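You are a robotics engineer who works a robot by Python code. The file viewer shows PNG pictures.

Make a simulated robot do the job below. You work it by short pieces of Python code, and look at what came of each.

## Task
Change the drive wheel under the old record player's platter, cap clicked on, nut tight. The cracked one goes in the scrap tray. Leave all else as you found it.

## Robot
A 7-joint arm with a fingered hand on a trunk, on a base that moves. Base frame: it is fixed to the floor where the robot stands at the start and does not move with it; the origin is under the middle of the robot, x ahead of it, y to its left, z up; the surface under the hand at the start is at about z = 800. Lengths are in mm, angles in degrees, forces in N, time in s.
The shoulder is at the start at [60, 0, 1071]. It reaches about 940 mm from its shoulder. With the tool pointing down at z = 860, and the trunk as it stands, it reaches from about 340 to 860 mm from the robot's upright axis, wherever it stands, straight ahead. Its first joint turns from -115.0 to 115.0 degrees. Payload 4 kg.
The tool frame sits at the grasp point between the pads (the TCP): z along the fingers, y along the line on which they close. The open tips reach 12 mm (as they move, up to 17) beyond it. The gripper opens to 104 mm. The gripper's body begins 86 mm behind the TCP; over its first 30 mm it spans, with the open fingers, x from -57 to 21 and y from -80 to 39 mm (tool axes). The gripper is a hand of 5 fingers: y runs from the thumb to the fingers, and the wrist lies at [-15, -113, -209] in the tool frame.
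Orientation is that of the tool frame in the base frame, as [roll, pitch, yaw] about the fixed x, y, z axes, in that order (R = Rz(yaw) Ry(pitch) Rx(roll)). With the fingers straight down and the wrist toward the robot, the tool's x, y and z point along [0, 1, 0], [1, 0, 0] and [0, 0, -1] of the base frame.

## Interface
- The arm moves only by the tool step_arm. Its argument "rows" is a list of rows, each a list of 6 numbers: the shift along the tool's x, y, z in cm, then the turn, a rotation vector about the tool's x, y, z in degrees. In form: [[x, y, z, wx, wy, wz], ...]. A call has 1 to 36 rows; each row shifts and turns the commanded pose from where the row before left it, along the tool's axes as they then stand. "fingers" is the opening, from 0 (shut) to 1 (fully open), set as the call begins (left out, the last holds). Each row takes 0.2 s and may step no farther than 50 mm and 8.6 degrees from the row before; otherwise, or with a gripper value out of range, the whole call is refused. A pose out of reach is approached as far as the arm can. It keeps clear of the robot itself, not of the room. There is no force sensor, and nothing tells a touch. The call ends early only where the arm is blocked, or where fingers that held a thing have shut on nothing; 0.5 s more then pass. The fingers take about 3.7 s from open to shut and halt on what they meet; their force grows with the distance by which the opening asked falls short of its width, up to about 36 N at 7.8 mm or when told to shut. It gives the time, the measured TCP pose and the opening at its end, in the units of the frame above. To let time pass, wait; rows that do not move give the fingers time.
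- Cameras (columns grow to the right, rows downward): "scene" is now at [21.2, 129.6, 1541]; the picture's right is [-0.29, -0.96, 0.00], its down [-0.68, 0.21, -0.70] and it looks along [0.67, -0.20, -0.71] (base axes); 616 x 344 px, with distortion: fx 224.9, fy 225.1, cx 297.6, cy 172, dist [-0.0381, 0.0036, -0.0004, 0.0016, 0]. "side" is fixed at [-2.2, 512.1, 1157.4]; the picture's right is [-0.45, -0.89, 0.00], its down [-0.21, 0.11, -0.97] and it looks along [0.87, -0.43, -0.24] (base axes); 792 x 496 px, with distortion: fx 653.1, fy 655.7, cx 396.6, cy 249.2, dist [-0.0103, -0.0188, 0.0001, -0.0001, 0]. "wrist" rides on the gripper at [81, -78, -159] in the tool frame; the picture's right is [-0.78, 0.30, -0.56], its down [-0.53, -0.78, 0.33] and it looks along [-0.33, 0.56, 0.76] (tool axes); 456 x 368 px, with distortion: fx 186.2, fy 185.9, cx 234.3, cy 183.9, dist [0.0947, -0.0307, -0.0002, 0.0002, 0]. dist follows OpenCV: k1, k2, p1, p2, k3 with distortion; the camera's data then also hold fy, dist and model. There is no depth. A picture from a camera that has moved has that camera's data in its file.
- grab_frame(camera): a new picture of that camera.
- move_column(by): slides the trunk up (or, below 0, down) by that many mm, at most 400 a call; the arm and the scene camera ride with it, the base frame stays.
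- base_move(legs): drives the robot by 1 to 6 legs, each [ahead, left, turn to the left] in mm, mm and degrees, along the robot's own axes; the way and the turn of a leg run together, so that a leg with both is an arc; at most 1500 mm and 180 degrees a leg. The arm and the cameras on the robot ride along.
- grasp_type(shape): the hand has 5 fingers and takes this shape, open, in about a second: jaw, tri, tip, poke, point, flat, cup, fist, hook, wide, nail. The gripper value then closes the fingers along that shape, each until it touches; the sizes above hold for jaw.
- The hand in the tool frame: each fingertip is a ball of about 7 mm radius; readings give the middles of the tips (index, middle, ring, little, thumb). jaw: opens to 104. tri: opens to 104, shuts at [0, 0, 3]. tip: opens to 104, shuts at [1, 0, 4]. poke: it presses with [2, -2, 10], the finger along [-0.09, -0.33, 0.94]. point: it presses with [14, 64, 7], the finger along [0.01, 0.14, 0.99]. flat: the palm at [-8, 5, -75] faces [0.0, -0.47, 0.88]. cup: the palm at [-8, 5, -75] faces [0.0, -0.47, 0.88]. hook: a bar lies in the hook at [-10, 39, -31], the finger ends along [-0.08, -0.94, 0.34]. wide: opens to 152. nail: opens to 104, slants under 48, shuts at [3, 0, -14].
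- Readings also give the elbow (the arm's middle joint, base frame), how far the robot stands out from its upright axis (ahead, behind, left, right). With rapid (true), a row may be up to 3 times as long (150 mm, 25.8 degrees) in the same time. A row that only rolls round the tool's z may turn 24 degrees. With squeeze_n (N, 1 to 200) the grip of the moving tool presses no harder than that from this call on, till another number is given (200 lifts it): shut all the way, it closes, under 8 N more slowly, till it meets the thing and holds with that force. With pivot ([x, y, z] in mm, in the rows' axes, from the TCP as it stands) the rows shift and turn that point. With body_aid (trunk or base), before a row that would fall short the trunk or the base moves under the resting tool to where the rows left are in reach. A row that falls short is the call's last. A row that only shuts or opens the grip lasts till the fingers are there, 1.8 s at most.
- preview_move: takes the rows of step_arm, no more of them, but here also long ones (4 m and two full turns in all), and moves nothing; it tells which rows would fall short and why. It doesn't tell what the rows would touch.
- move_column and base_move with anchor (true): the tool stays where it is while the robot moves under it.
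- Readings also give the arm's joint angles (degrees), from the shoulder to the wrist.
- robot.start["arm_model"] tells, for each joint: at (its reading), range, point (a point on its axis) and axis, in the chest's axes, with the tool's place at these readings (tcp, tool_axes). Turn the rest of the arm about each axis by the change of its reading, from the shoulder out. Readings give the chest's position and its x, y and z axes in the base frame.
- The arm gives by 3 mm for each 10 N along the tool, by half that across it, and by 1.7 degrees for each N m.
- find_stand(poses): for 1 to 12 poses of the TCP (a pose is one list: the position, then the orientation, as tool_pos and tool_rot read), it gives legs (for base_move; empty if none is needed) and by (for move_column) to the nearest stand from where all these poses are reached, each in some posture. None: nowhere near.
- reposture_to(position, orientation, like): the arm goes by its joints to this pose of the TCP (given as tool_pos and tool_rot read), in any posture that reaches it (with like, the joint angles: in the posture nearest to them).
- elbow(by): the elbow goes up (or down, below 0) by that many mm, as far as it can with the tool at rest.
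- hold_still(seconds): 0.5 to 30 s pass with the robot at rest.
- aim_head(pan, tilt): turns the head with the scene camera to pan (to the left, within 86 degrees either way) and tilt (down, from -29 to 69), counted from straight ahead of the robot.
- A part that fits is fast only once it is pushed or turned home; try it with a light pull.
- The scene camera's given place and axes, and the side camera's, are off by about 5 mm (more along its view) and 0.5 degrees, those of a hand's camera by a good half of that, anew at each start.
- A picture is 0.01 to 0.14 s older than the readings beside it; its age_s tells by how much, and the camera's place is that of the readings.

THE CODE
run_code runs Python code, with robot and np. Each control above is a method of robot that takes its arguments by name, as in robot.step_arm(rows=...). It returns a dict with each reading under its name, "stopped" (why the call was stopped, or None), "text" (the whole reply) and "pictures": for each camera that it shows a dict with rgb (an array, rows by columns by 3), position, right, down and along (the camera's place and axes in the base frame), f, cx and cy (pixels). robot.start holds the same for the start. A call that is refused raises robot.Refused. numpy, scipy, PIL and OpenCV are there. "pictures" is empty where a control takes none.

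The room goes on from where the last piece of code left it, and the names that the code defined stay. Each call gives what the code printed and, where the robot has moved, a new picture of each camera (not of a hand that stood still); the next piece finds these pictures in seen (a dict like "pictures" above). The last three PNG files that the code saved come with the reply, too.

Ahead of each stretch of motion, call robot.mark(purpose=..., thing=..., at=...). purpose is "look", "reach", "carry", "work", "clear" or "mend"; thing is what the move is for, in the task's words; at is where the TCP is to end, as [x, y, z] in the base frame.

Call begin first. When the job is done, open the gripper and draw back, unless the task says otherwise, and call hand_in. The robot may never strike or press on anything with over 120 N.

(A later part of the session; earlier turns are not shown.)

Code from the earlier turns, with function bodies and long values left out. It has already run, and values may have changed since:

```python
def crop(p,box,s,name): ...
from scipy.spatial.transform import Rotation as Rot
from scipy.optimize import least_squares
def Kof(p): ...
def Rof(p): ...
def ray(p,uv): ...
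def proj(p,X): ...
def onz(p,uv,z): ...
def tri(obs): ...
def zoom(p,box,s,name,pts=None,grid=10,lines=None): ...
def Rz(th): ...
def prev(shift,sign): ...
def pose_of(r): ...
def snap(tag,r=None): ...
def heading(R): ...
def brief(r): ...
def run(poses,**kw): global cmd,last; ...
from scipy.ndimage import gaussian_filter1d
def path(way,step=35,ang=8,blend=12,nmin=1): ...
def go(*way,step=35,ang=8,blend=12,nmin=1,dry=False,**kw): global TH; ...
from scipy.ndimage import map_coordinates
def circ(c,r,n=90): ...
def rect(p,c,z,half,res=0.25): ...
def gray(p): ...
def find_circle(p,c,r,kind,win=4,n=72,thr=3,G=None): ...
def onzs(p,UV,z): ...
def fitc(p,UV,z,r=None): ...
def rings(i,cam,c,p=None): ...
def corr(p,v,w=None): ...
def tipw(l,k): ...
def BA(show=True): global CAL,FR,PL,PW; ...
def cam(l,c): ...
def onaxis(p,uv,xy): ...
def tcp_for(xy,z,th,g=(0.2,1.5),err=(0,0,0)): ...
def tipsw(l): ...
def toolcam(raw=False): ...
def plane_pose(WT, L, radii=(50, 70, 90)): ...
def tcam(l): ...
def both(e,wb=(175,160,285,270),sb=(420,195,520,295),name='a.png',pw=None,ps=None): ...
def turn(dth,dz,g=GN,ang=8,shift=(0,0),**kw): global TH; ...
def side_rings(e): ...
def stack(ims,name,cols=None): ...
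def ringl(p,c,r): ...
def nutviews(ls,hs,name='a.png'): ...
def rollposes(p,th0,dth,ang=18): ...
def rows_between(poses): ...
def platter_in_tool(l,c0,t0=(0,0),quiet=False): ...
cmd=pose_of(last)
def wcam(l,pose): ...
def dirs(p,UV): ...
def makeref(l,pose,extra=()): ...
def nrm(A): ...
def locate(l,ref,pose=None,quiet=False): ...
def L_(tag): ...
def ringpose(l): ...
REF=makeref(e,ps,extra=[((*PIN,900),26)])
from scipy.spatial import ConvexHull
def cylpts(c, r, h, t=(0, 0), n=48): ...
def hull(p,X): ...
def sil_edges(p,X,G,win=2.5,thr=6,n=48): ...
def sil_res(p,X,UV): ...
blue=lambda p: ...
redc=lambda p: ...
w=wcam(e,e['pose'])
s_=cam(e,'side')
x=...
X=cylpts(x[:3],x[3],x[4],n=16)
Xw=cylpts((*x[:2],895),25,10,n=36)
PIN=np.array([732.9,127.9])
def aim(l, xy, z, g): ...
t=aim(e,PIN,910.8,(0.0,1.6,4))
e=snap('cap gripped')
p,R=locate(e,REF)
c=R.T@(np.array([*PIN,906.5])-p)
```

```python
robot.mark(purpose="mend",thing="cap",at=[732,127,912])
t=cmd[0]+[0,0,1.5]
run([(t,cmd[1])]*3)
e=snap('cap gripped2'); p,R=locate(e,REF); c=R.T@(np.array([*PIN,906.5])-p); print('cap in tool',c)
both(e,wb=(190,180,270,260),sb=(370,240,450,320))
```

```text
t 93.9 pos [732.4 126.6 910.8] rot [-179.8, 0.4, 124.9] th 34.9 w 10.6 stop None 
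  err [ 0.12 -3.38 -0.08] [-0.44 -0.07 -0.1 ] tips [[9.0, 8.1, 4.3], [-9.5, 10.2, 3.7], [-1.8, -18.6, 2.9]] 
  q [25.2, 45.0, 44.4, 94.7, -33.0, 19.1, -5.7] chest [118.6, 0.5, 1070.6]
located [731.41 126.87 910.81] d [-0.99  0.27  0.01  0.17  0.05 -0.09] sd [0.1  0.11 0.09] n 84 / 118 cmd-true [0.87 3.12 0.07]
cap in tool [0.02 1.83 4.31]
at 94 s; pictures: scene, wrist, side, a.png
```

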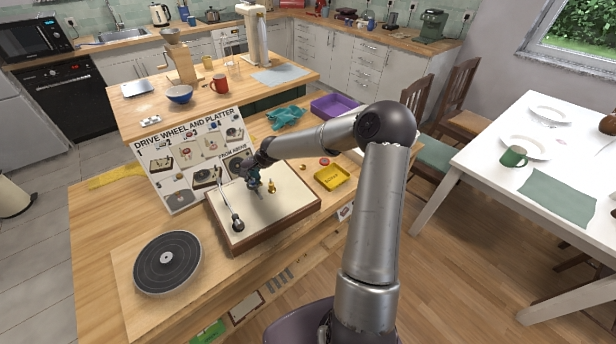

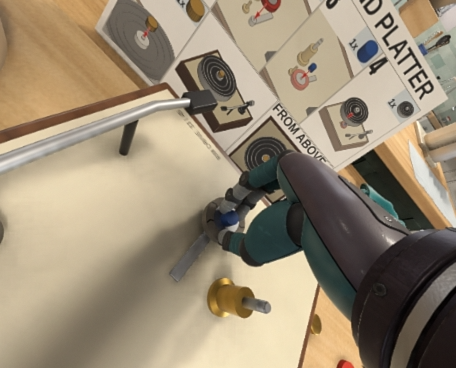

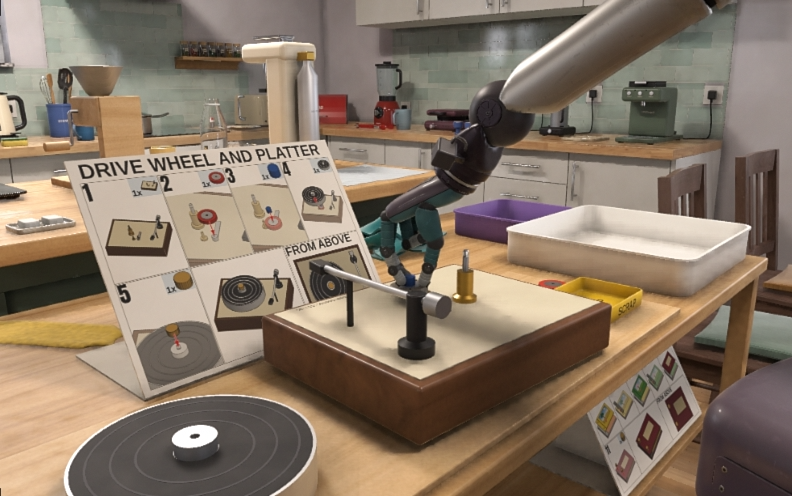

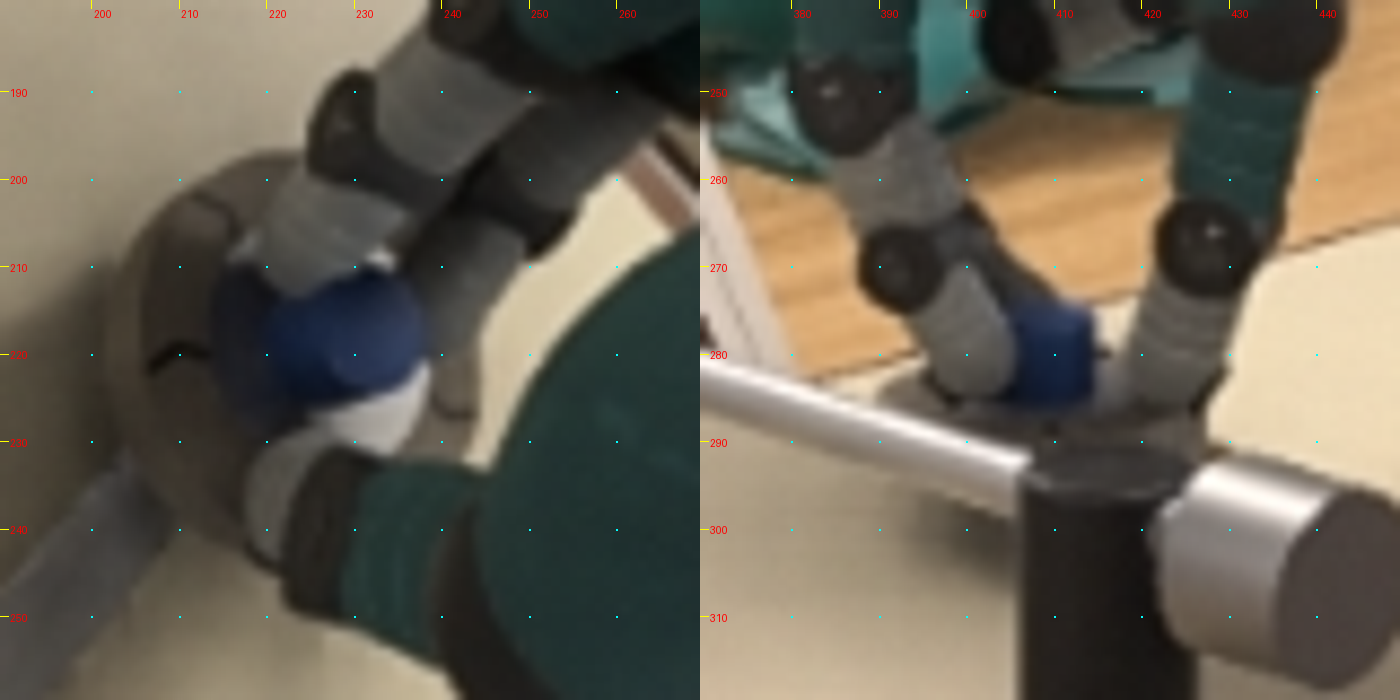

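```python
t=cmd[0]+[0,0,-0.4]
run([(t,cmd[1])]*3,fingers=0.22)
e=snap('cap reopened'); p,R=locate(e,REF); c=R.T@(np.array([*PIN,906.5])-p); print('cap in tool',c)
t=aim(e,PIN,912.1,(0.0,1.4,4))
run([(t,cmd[1])]*6,fingers=0,squeeze_n=14)
e=snap('cap gripped3'); p,R=locate(e,REF); c=R.T@(np.array([*PIN,906.5])-p); print('cap in tool',c)
both(e,wb=(190,180,270,260),sb=(370,240,450,320))
```

```text
t 95.4 pos [732.2 127.6 912.4] rot [-179.9, 0.3, 124.9] th 34.9 w 23.2 stop None 
  err [-0.08 -2.38  1.92] [-0.3  -0.09 -0.1 ] tips [[9.1, 18.3, 3.6], [-8.9, 18.3, 4.0], [0.4, -20.3, 3.5]] 
  q [25.2, 45.0, 44.6, 94.7, -32.9, 19.0, -5.7] chest [118.2, 0.5, 1070.7]
located [731.42 127.76 912.06] d [-0.78  0.16 -0.34  0.14 -0.05 -0.1 ] sd [0.11 0.11 0.1 ] n 86 / 118 cmd-true [ 0.85  2.23 -1.58]
cap in tool [-0.7   1.29  5.57]
t 97.7 pos [732.2 126.2 911.1] rot [-179.9, 0.3, 124.9] th 34.9 w 7.5 stop None 
  err [-0.39 -3.14  0.58] [-0.3  -0.09 -0.1 ] tips [[8.6, 10.9, 4.1], [-8.9, 11.1, 3.3], [-0.1, -11.3, 3.7]] 
  q [25.4, 45.1, 44.6, 94.7, -32.9, 19.0, -5.9] chest [118.4, 0.5, 1070.7]
located [731.69 126.41 911.42] d [-0.51  0.21  0.32  0.14 -0.04 -0.09] sd [0.11 0.11 0.09] n 84 / 118 cmd-true [ 0.9   2.93 -0.9 ]
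cap in tool [0.55 1.84 4.92]
at 98 s; pictures: scene, wrist, side, a.png
```

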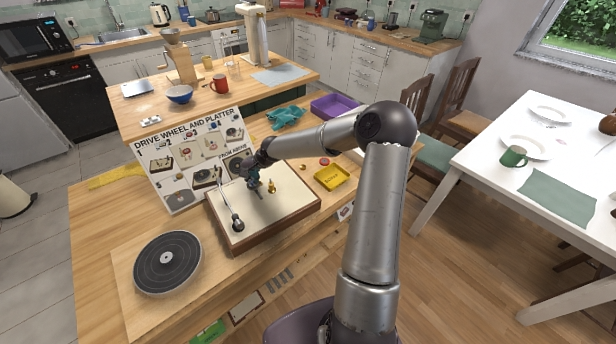

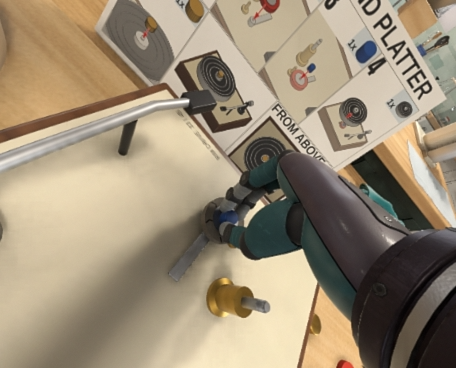

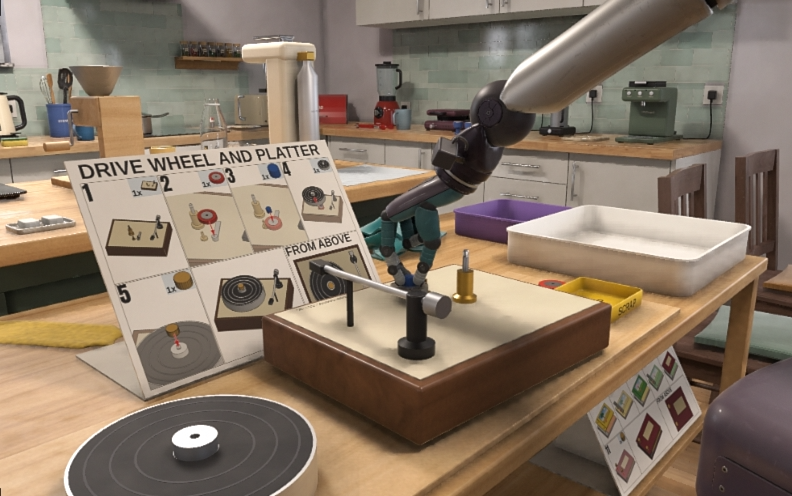

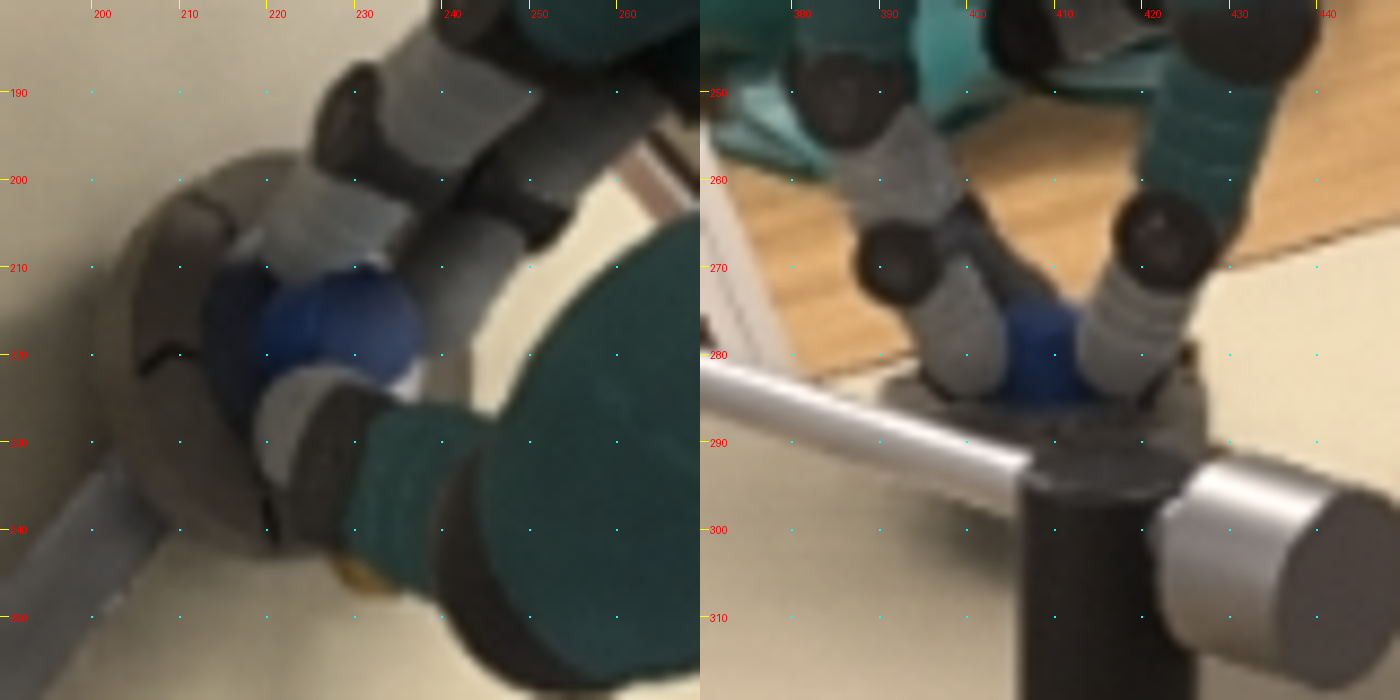

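```python
CAPCMD=cmd; x,y,z=cmd[0]
robot.mark(purpose="work",thing="cap",at=[732,127,919])
run([(np.array([x,y,z+d]),cmd[1]) for d in (1,2.5,4,5.5,7)])
e=snap('cap pulled'); p,R=locate(e,REF)
both(e,wb=(190,180,270,260),sb=(370,240,450,320))
```

```text
t 99.3 pos [732.9 125.9 918.4] rot [-180.0, 0.3, 124.8] th 34.8 w 8.2 stop None 
  err [ 0.31 -3.44  0.88] [-0.25 -0.17 -0.2 ] tips [[10.0, 9.8, 4.0], [-8.9, 11.1, 3.3], [-0.5, -12.3, 2.4]] 
  q [25.9, 44.5, 45.4, 94.6, -32.5, 19.8, -6.2] chest [118.2, 0.5, 1070.8]
located [731.57 126.14 918.37] d [-1.33  0.24 -0.03  0.08  0.01 -0.  ] sd [0.1  0.1  0.09] n 97 / 118 cmd-true [ 1.02  3.2  -0.85]
at 99 s; pictures: scene, wrist, side, a.png
```

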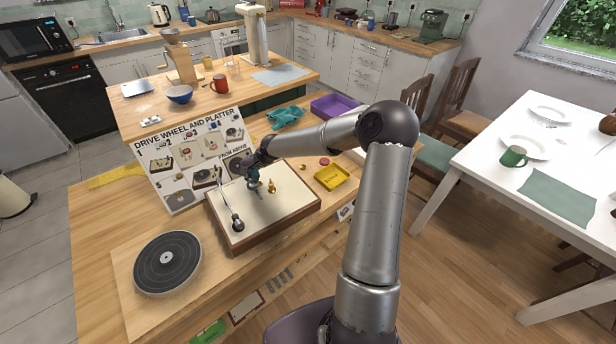

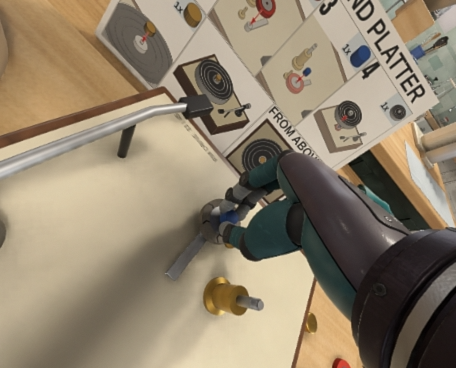

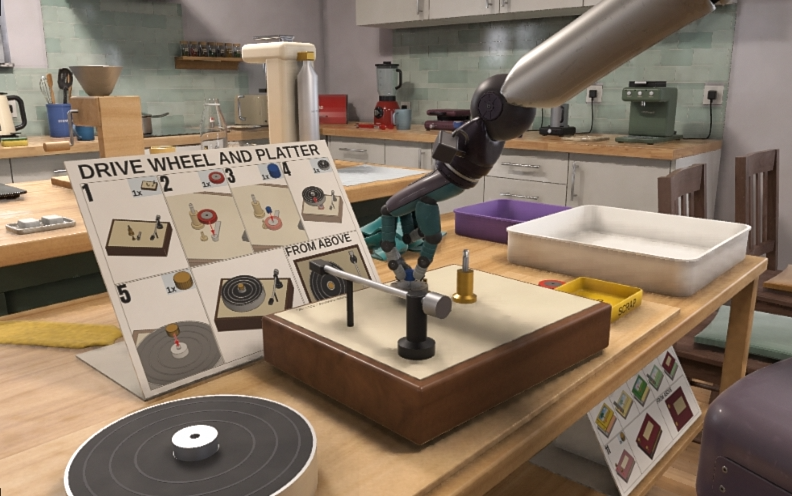

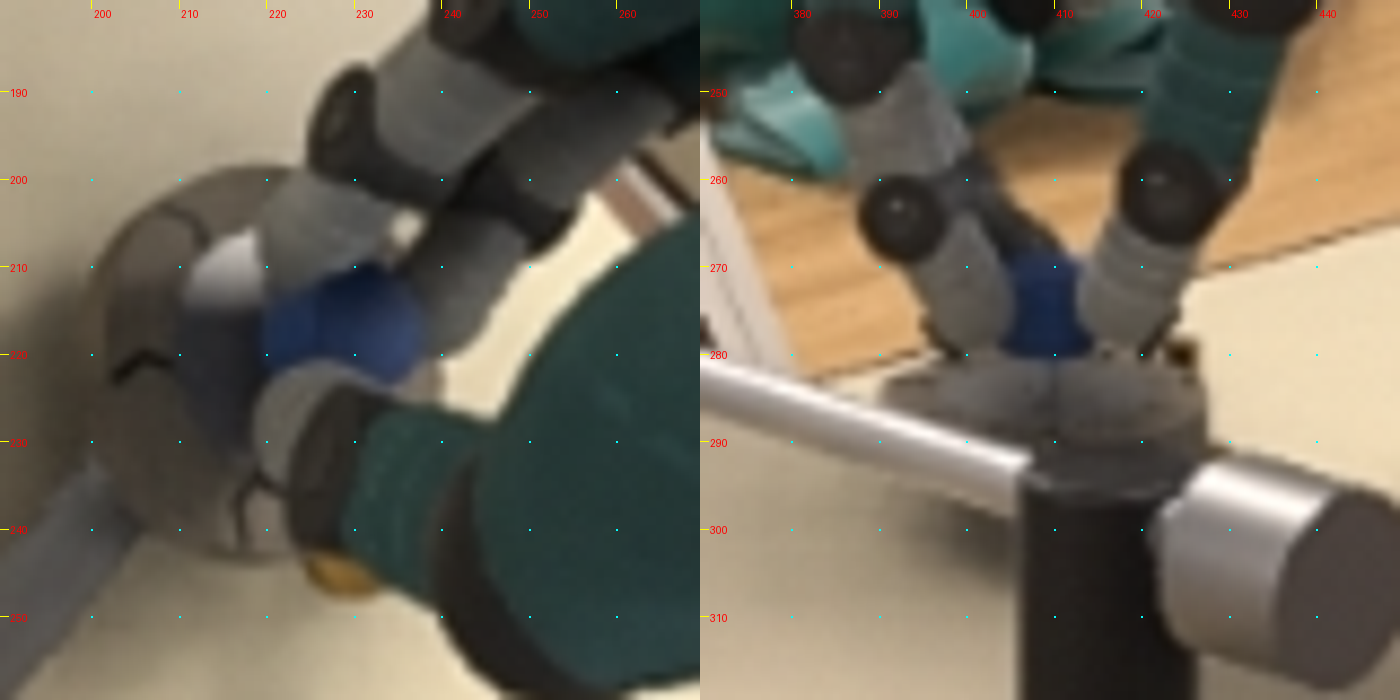

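```python
CAPP=np.array([792.,58])
robot.mark(purpose="carry",thing="cap",at=[791,55,892])
x,y,z=cmd[0]
go((x,y,936,35),(*CAPP,930,35),(*CAPP,896,35),step=16,blend=5,squeeze_n=8)
e=snap('cap over deck'); p,R=locate(e,REF)
both(e,wb=(130,130,270,270),sb=(380,230,480,320))
```

```text
t 102.1 pos [791.4  55.2 897.6] rot [-180.0, 0.2, 124.8] th 34.8 w 8.2 stop None 
  err [-0.6 -2.8  1.6] [-0.16 -0.11 -0.2 ] tips [[10.0, 9.8, 4.0], [-9.6, 10.5, 3.7], [0.1, -11.9, 2.9]] 
  q [32.6, 56.4, 50.1, 81.6, -33.8, 27.2, -18.1] chest [118.5, 0.2, 1070.2]
located [791.    55.48 896.75] d [-0.4   0.28 -0.85 -0.   -0.1  -0.01] sd [0.16 0.09 0.13] n 42 / 118 cmd-true [ 1.    2.52 -0.75]
at 102 s; pictures: scene, wrist, side, a.png
```

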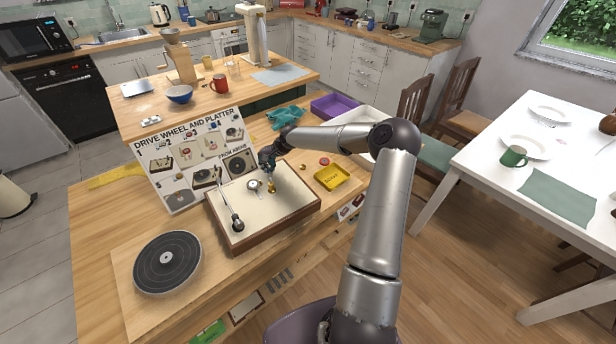

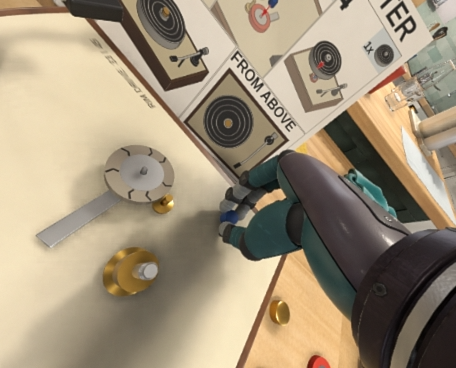

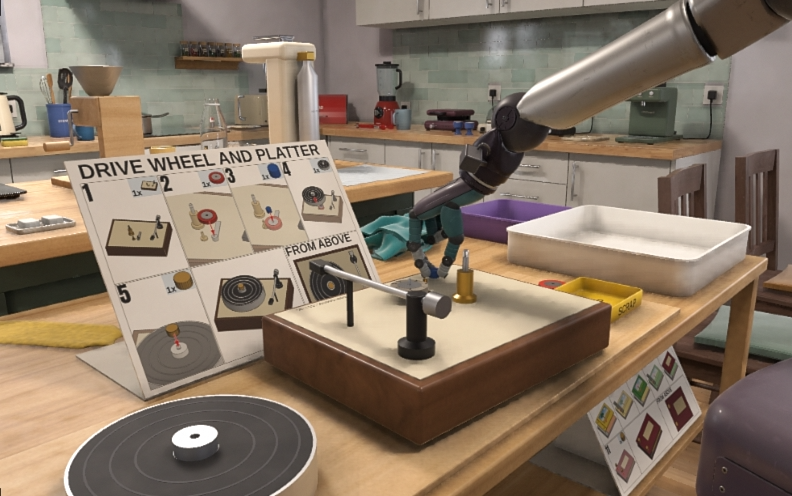

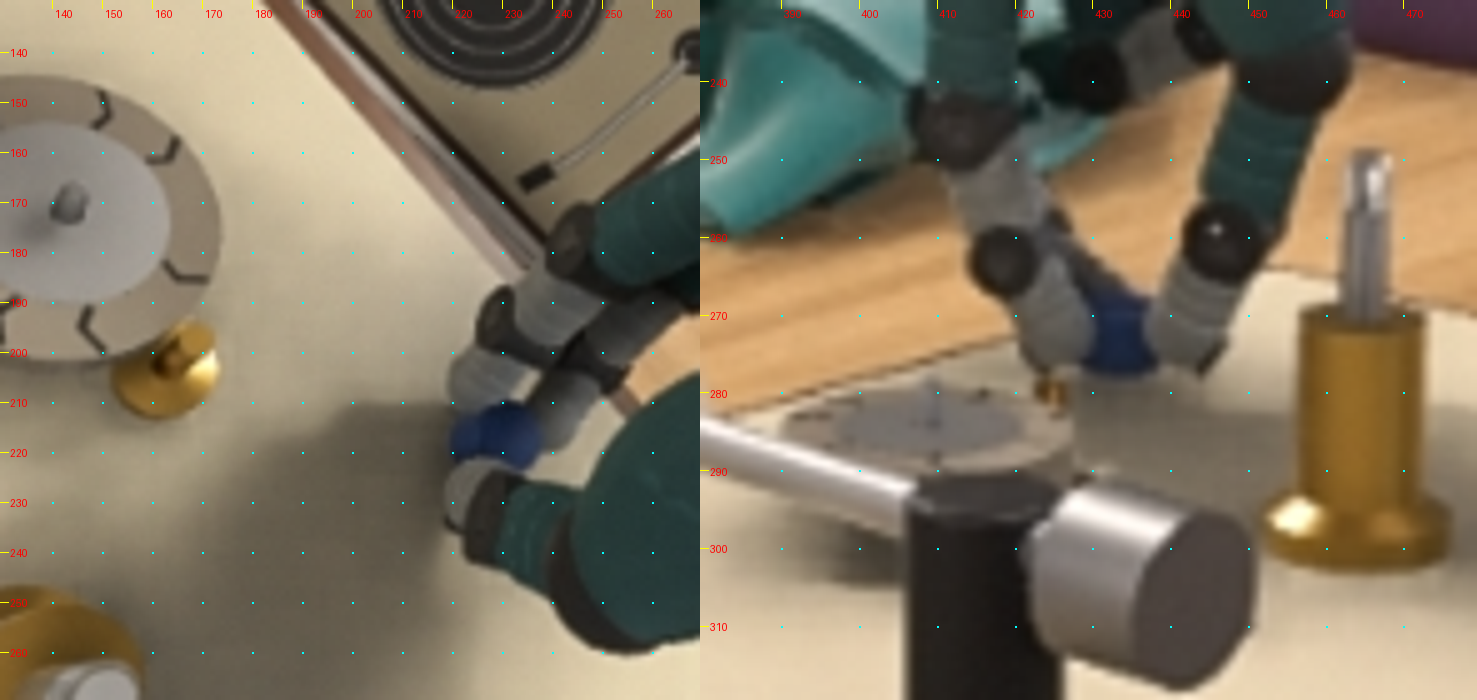

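```python
go((*CAPP,890.7,35),step=3)
CAPDOWN=cmd
robot.mark(purpose="clear",thing="cap",at=[791,55,892])
run([cmd],fingers=0.27)
e=snap('cap released'); p,R=locate(e,REF)
both(e,wb=(190,180,270,260),sb=(395,240,475,320),name='b.png')
robot.mark(purpose="reach",thing="cracked drive wheel",at=[732,127,915])
tx,ty=CAPCMD[0][:2]+[0.7,0.6]
go((*CAPP,936,35),(tx,ty,936,35),(tx,ty,914,35),step=18,blend=5,fingers=0.64)
e=snap('over old'); p,R=locate(e,REF); print(R.T@(np.array([*PIN,895])-p))
both(e,wb=(170,170,280,280),sb=(370,230,470,320))
```

```text
t 103.1 pos [791.7  55.4 890.8] rot [-179.9, 0.2, 124.8] th 34.8 w 8.2 stop None 
  err [-0.3 -2.6  0.1] [-0.22 -0.03 -0.2 ] tips [[10.0, 9.8, 4.0], [-9.6, 10.5, 3.7], [0.1, -11.9, 2.9]] 
  q [32.5, 56.8, 49.8, 81.8, -34.0, 26.6, -18.2] chest [118.5, 0.1, 1070.2]
t 104.5 pos [791.6  55.4 890.9] rot [-180.0, 0.2, 124.8] th 34.8 w 29.2 stop None 
  err [-0.4 -2.6  0.2] [-0.16 -0.11 -0.2 ] tips [[8.4, 20.9, 3.8], [-8.6, 21.0, 3.0], [-0.2, -21.9, 3.4]] 
  q [32.5, 56.8, 49.8, 81.8, -34.0, 26.6, -18.2] chest [118.5, 0.1, 1070.2]
located [790.37  54.81 891.5 ] d [-1.23 -0.59  0.6  -0.01 -0.1  -0.01] sd [0.17 0.09 0.13] n 40 / 118 cmd-true [ 1.63  3.19 -0.8 ]
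t 107.0 pos [734.2 127.8 916. ] rot [-180.0, 0.2, 124.8] th 34.8 w 65.0 stop None 
  err [ 0.91 -2.14  2.  ] [-0.16 -0.11 -0.2 ] tips [[8.9, 40.3, 4.5], [-9.5, 39.4, 3.5], [-0.2, -40.7, 2.6]] 
  q [25.5, 44.9, 45.1, 94.2, -32.7, 19.7, -6.0] chest [118.3, 0.5, 1070.2]
located [733.34 127.35 915.78] d [-0.86 -0.45 -0.22  0.02 -0.01 -0.  ] sd [0.1 0.1 0.1] n 92 / 118 cmd-true [-0.04  2.59 -1.78]
[ 0.77 -0.05 20.78]
at 107 s; pictures: scene, wrist, side, b.png, a.png
```

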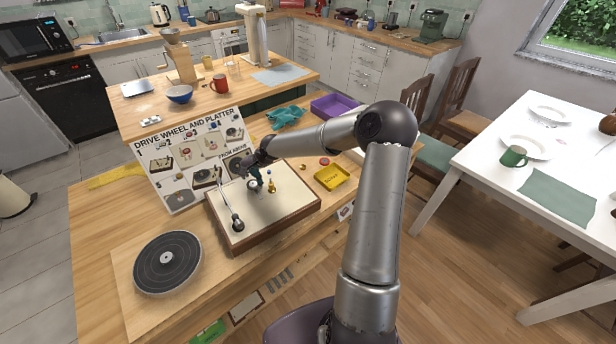

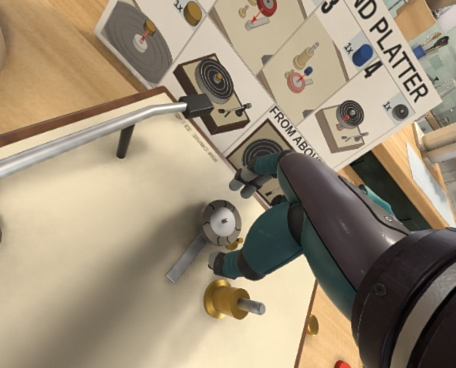

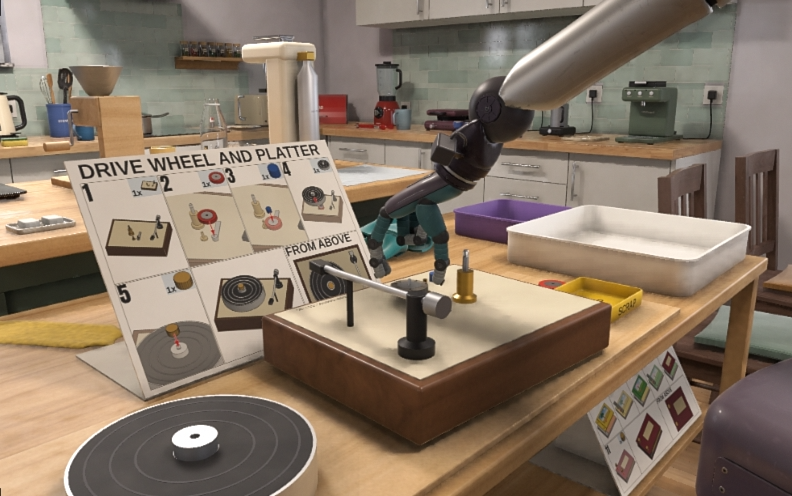

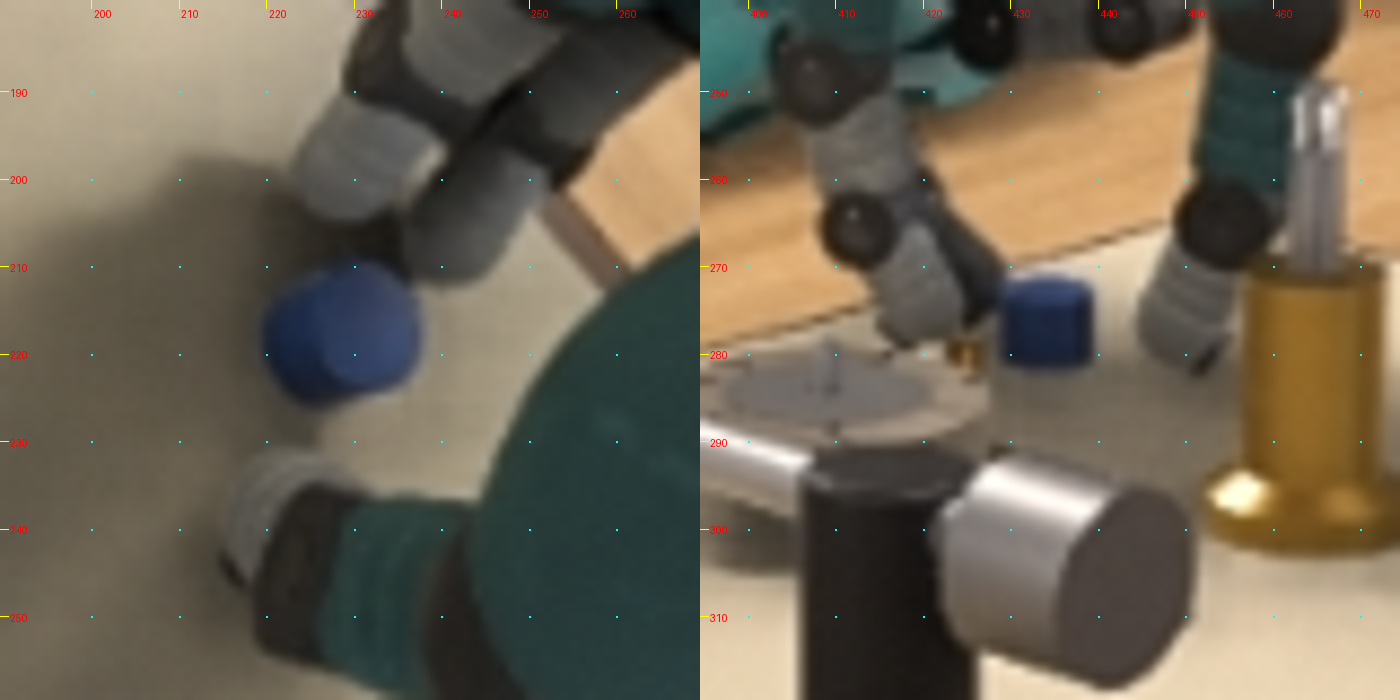

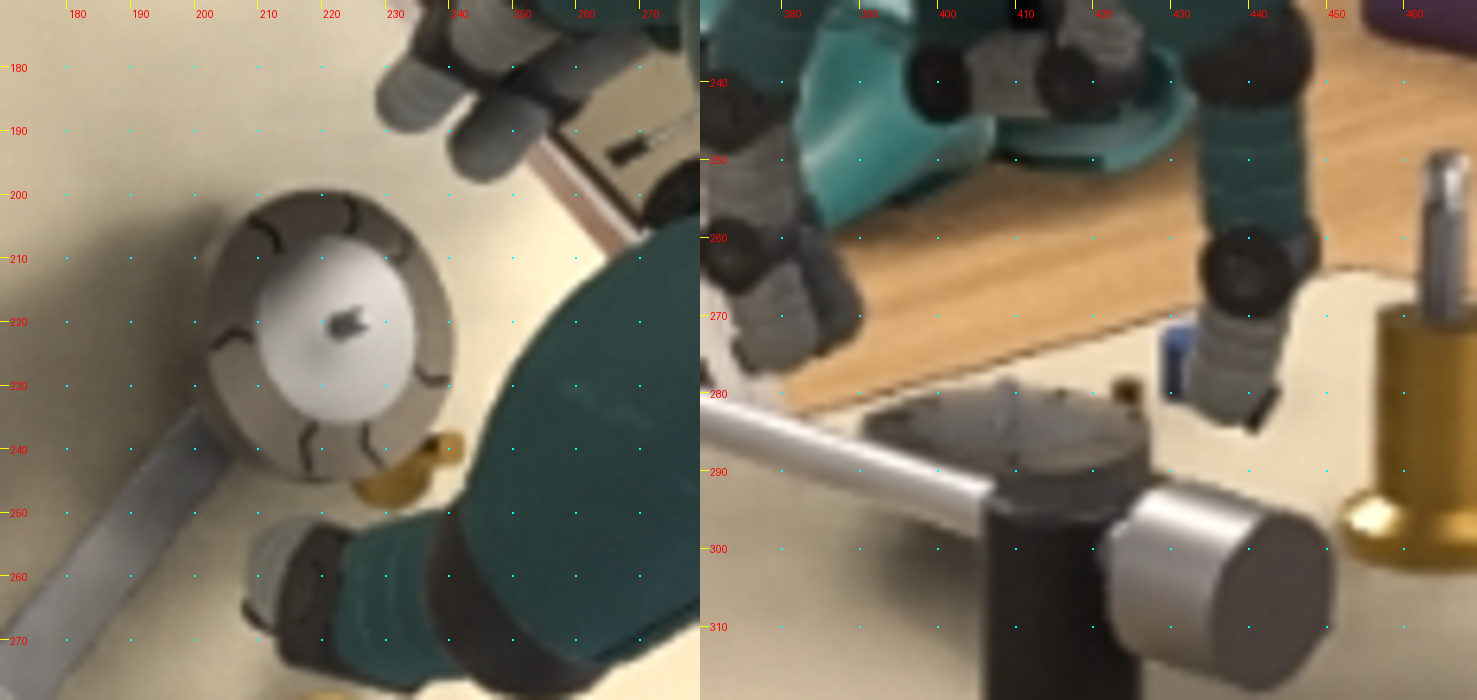

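```python
t=aim(e,PIN,898.9,(-0.1,0.4,4))
robot.mark(purpose="reach",thing="cracked drive wheel",at=[732,128,899])
go((*t,35),step=7,fingers=0.59)
e=snap('at old'); p,R=locate(e,REF); c=R.T@(np.array([*PIN,895])-p); print(c)
t=aim(e,PIN,898.9,(-0.1,0.4,4))
run([(t,cmd[1])]*5,fingers=0,squeeze_n=6)
e=snap('old gripped'); p,R=locate(e,REF); c=R.T@(np.array([*PIN,895])-p); print(c)
both(e,wb=(180,170,280,270),sb=(370,230,470,320))
```

```text
t 108.9 pos [732.7 128.  899.4] rot [-179.9, 0.3, 124.8] th 34.8 w 60.6 stop None 
  err [ 0.24 -2.36  2.28] [-0.3  -0.09 -0.2 ] tips [[9.2, 37.3, 3.2], [-8.7, 38.2, 3.9], [-0.3, -39.4, 3.0]] 
  q [24.1, 46.1, 43.0, 94.8, -33.5, 17.4, -5.5] chest [118.3, 0.5, 1070.2]
located [732.05 128.01 898.67] d [-0.65  0.01 -0.73  0.09 -0.03 -0.06] sd [0.12 0.12 0.09] n 73 / 118 cmd-true [ 0.41  2.35 -1.54]
[-0.56  0.64  3.67]
t 111.0 pos [733.4 126.7 900.1] rot [-180.0, 0.3, 124.8] th 34.8 w 43.1 stop None 
  err [ 0.48 -3.41  2.74] [-0.25 -0.17 -0.2 ] tips [[8.9, 29.8, 3.9], [-8.5, 28.4, 3.5], [-0.7, -29.5, 2.5]] 
  q [24.3, 46.2, 43.1, 94.6, -33.4, 17.5, -5.7] chest [118.4, 0.5, 1070.2]
located [733.15 127.09 899.12] d [-0.25  0.39 -0.98  0.05  0.03 -0.05] sd [0.12 0.12 0.09] n 74 / 118 cmd-true [-0.23  3.03 -1.76]
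[0.83 0.26 4.11]
at 111 s; pictures: scene, wrist, side, a.png
```

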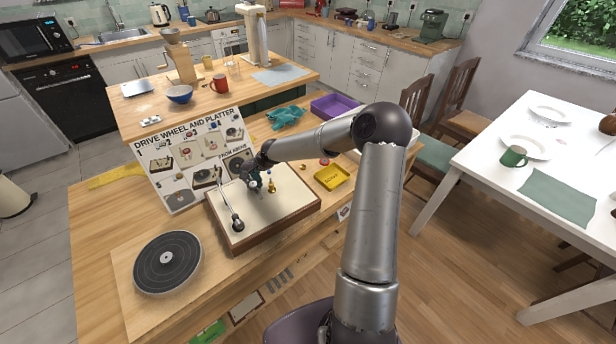

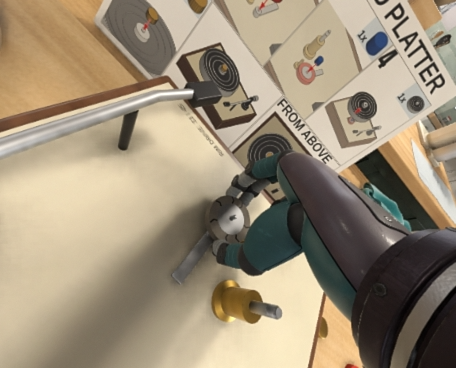

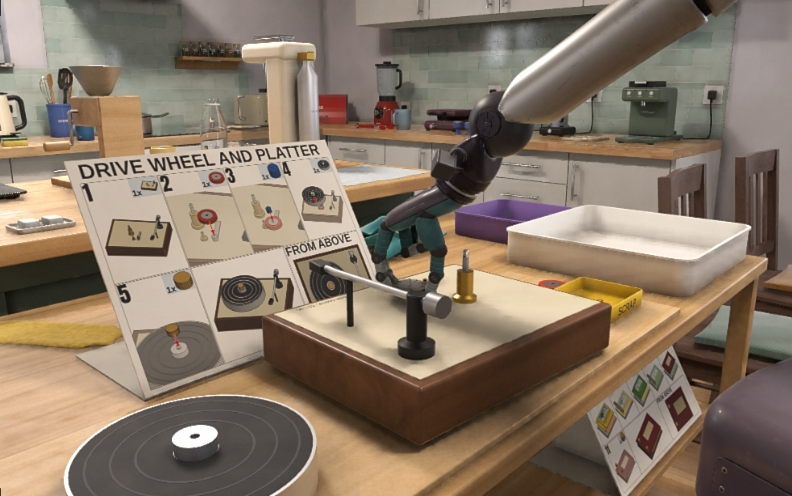

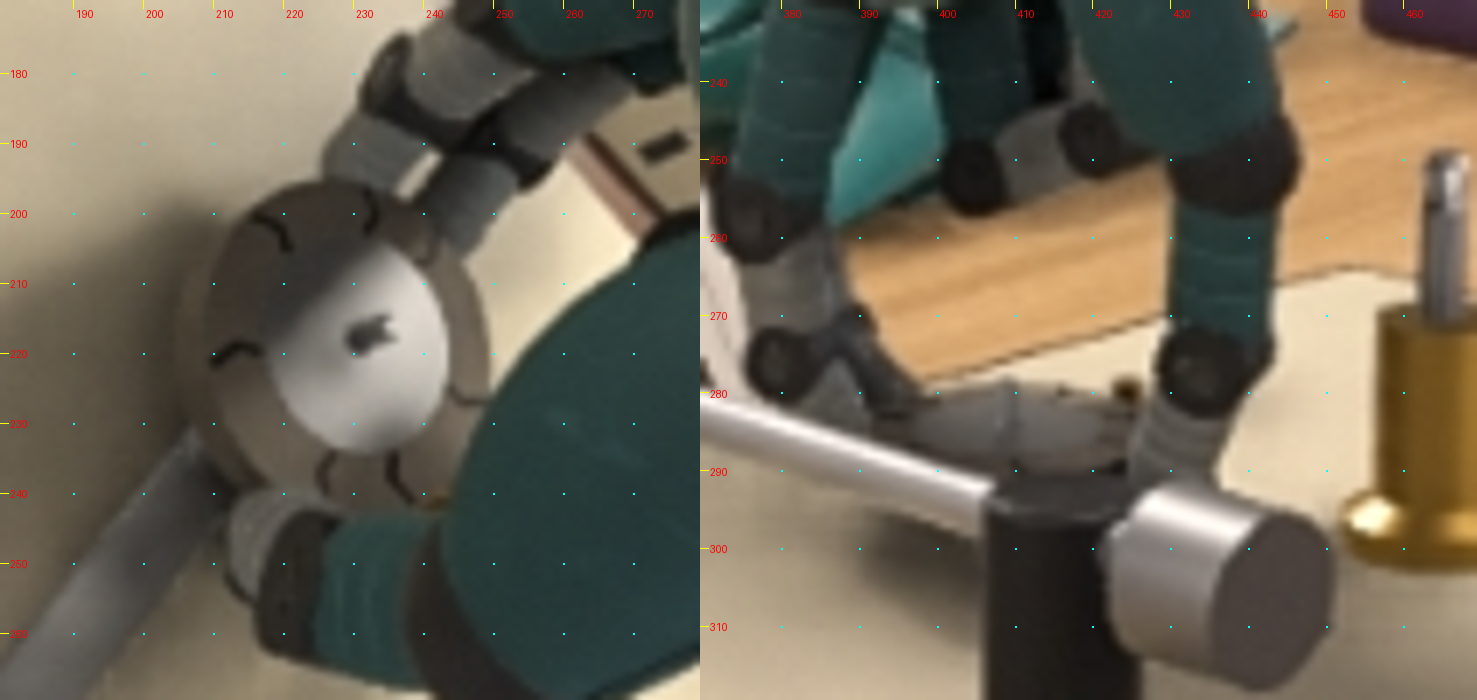

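```python
sc=cam(e,'scene'); print([onz(sc,uv,880) for uv in [(320,126),(373,163)]])
OLDCMD=cmd; x,y,z=cmd[0]
robot.mark(purpose="carry",thing="cracked drive wheel",at=[748,-209,824])
run([(np.array([x,y,z+d]),cmd[1]) for d in (1.5,4,8,12,17,23,30)])
e=snap('old lifted'); p,R=locate(e,REF)
both(e,wb=(180,170,280,270),sb=(370,230,470,320))
```

```text
[array([1049.28, -265.95,  880.  ]), array([ 722.69, -386.37,  880.  ])]
t 112.9 pos [732.3 126.2 928.3] rot [-180.0, 0.2, 124.8] th 34.8 w 42.5 stop None 
  err [-0.62 -3.91  0.94] [-0.16 -0.11 -0.2 ] tips [[9.0, 27.7, 4.2], [-8.5, 28.4, 3.5], [-0.7, -29.5, 2.5]] 
  q [26.5, 43.7, 46.4, 94.1, -31.5, 21.2, -6.9] chest [118.2, 0.4, 1070.2]
located [732.28 126.36 928.41] d [-0.02  0.16  0.11  0.05 -0.04 -0.  ] sd [0.1  0.11 0.1 ] n 99 / 118 cmd-true [ 0.64  3.75 -1.05]
at 113 s; pictures: scene, wrist, side, a.png
```

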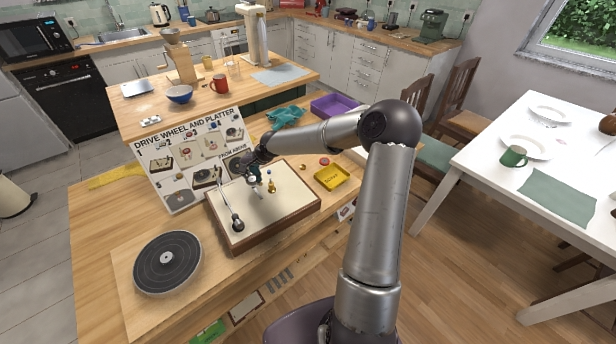

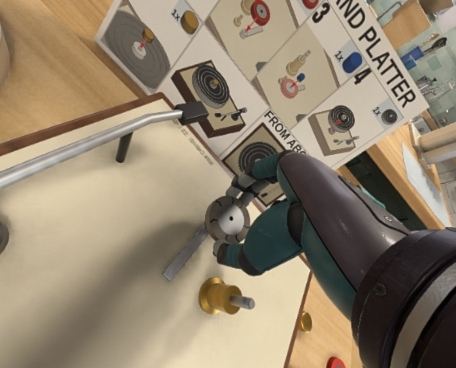

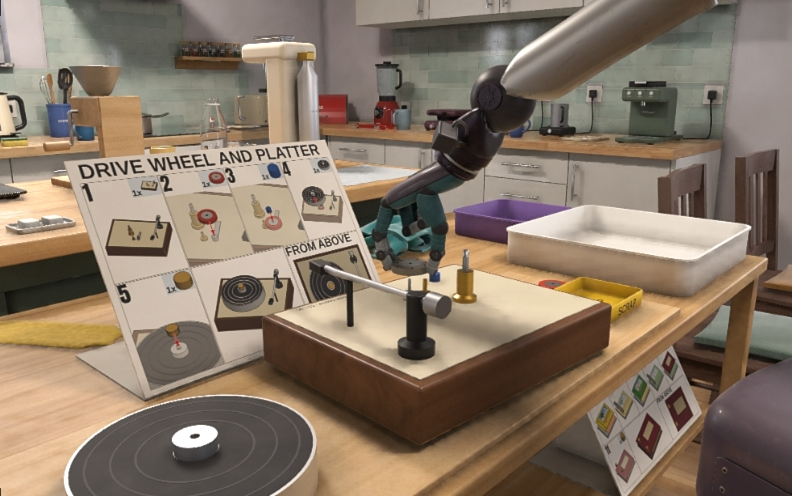

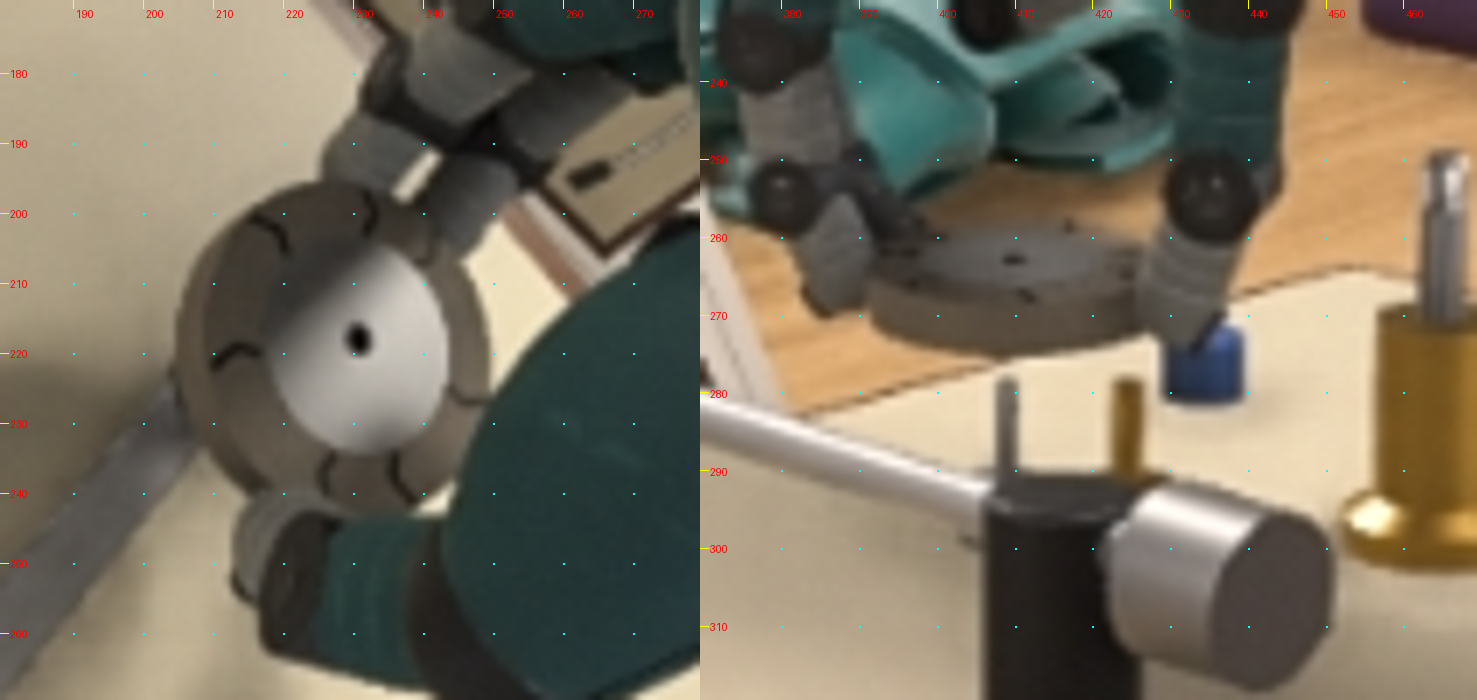

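```python
x,y,z=cmd[0]; TR=np.array([748.,-206.5])
go((x,y,980,35),(*TR,965,-30),(*TR,836,-30),(*TR,823.5,-30),step=30,blend=10,dry=True)
ps=path([(x,y,z,35),(x,y,980,35),(*TR,965,-30),(*TR,830,-30)],30,8,10)+[(np.array([*TR,825.5]),Rz(-30)),(np.array([*TR,823.7]),Rz(-30))]
run(ps); TH=-30
e=snap('old in tray'); zoom(e['wrist'],(130,110,350,330),4,'a.png')
```

```text
19 every row is in reach
fingertips at the last pose, as now bent (base frame): [[776.0, -216.0, 821.0], [767.0, -232.0, 821.0], [731.0, -230.0, 891.0], [724.0, -239.0, 895.0], [721.0, -195.0, 822.0]]
t 118.0 pos [ 746.7 -209.4  826.8] rot [-180.0, 0.1, 59.7] th -30.3 w 41.9 stop None 
  err [-1.3 -2.9  3.1] [-0.09  0.05 -0.3 ] tips [[9.0, 27.7, 4.2], [-8.7, 28.2, 5.4], [-0.7, -29.5, 2.5]] 
  q [15.9, 49.1, -5.6, 90.3, -35.3, 5.3, 46.3] chest [118.3, 0.1, 1070.6]
at 118 s; pictures: scene, wrist, side, a.png
```

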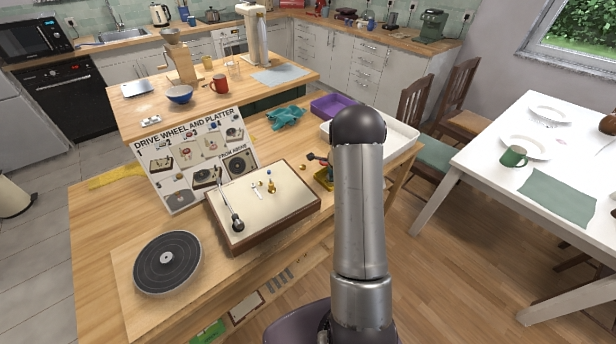

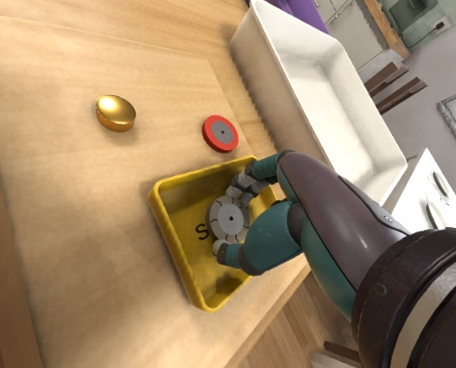

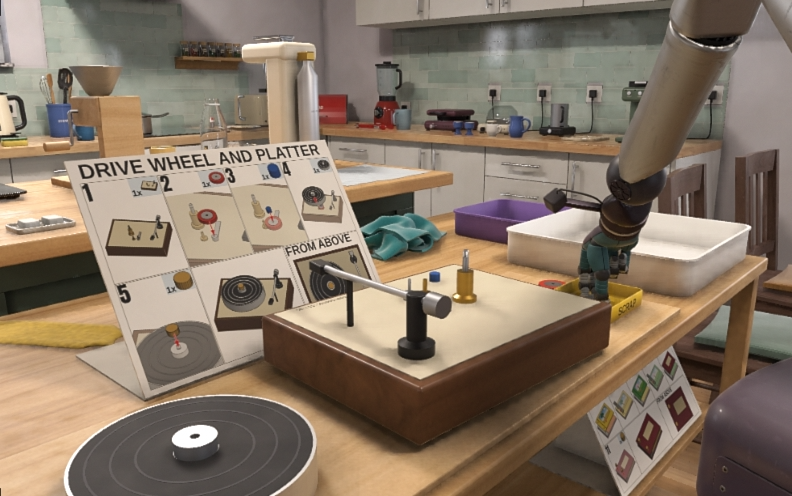

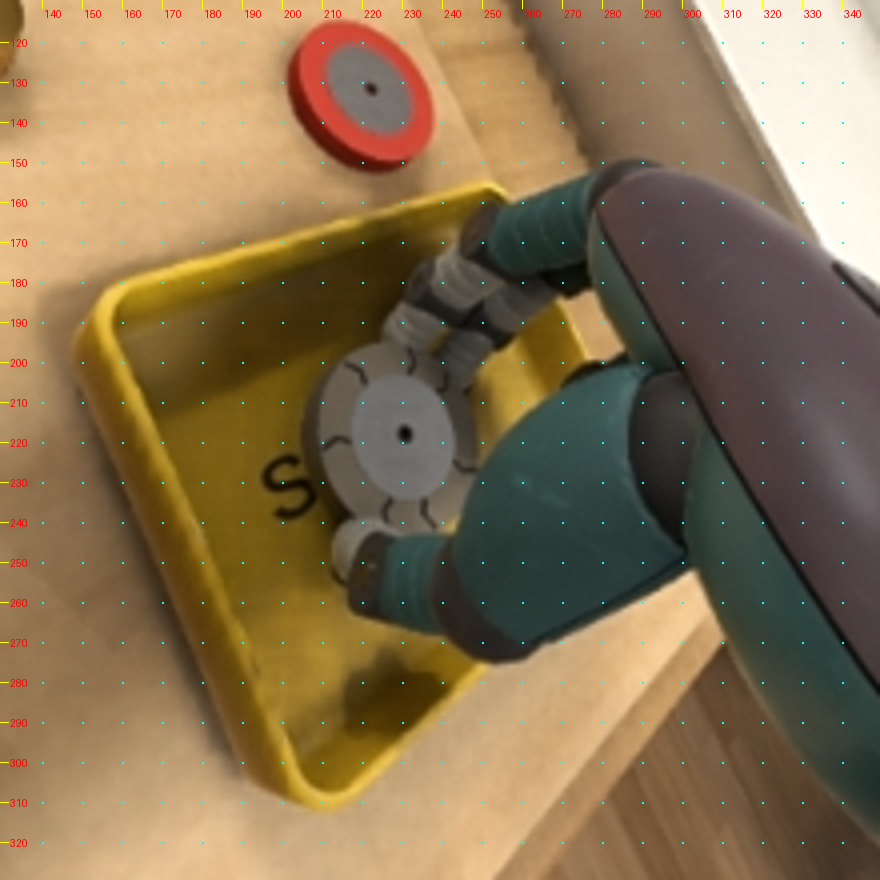

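```python
robot.mark(purpose="clear",thing="cracked drive wheel",at=[747,-209,825])
p=cmd[0]+[0,0,-1.2]
run([(p,cmd[1])]*3,fingers=0.55)
e0=snap('old released')
NW=np.array([857.3,-218])
robot.mark(purpose="reach",thing="new drive wheel",at=[857,-218,845])
run(path([(*cmd[0],-30),(*TR,868,-30),(NW[0]+1,NW[1]+3,868,-30),(NW[0]+1,NW[1]+3,840,-30)],20,8,5))
e=snap('over new'); zoom(e['wrist'],(160,160,290,290),7,'a.png')
```

```text
t 119.2 pos [ 747.7 -210.8  824.9] rot [-180.0, 0.1, 59.7] th -30.3 w 59.8 stop None 
  err [-0.3 -4.3  2.4] [-0.09  0.05 -0.3 ] tips [[8.7, 38.3, 3.9], [-9.6, 39.0, 2.7], [-0.1, -36.2, 3.5]] 
  q [15.9, 49.2, -5.6, 90.3, -35.3, 5.3, 46.3] chest [118.0, 0.1, 1070.6]
t 122.6 pos [ 857.  -218.9  842.1] rot [-180.0, 0.2, 59.7] th -30.3 w 57.0 stop None 
  err [-1.3 -3.9  2.1] [-0.17  0.1  -0.3 ] tips [[8.3, 35.9, 4.5], [-9.1, 35.2, 4.1], [-0.1, -36.2, 3.5]] 
  q [21.0, 60.9, 7.6, 62.1, -34.2, 23.9, 38.3] chest [119.4, 0.9, 1069.6]
at 123 s; pictures: scene, wrist, side, a.png
```

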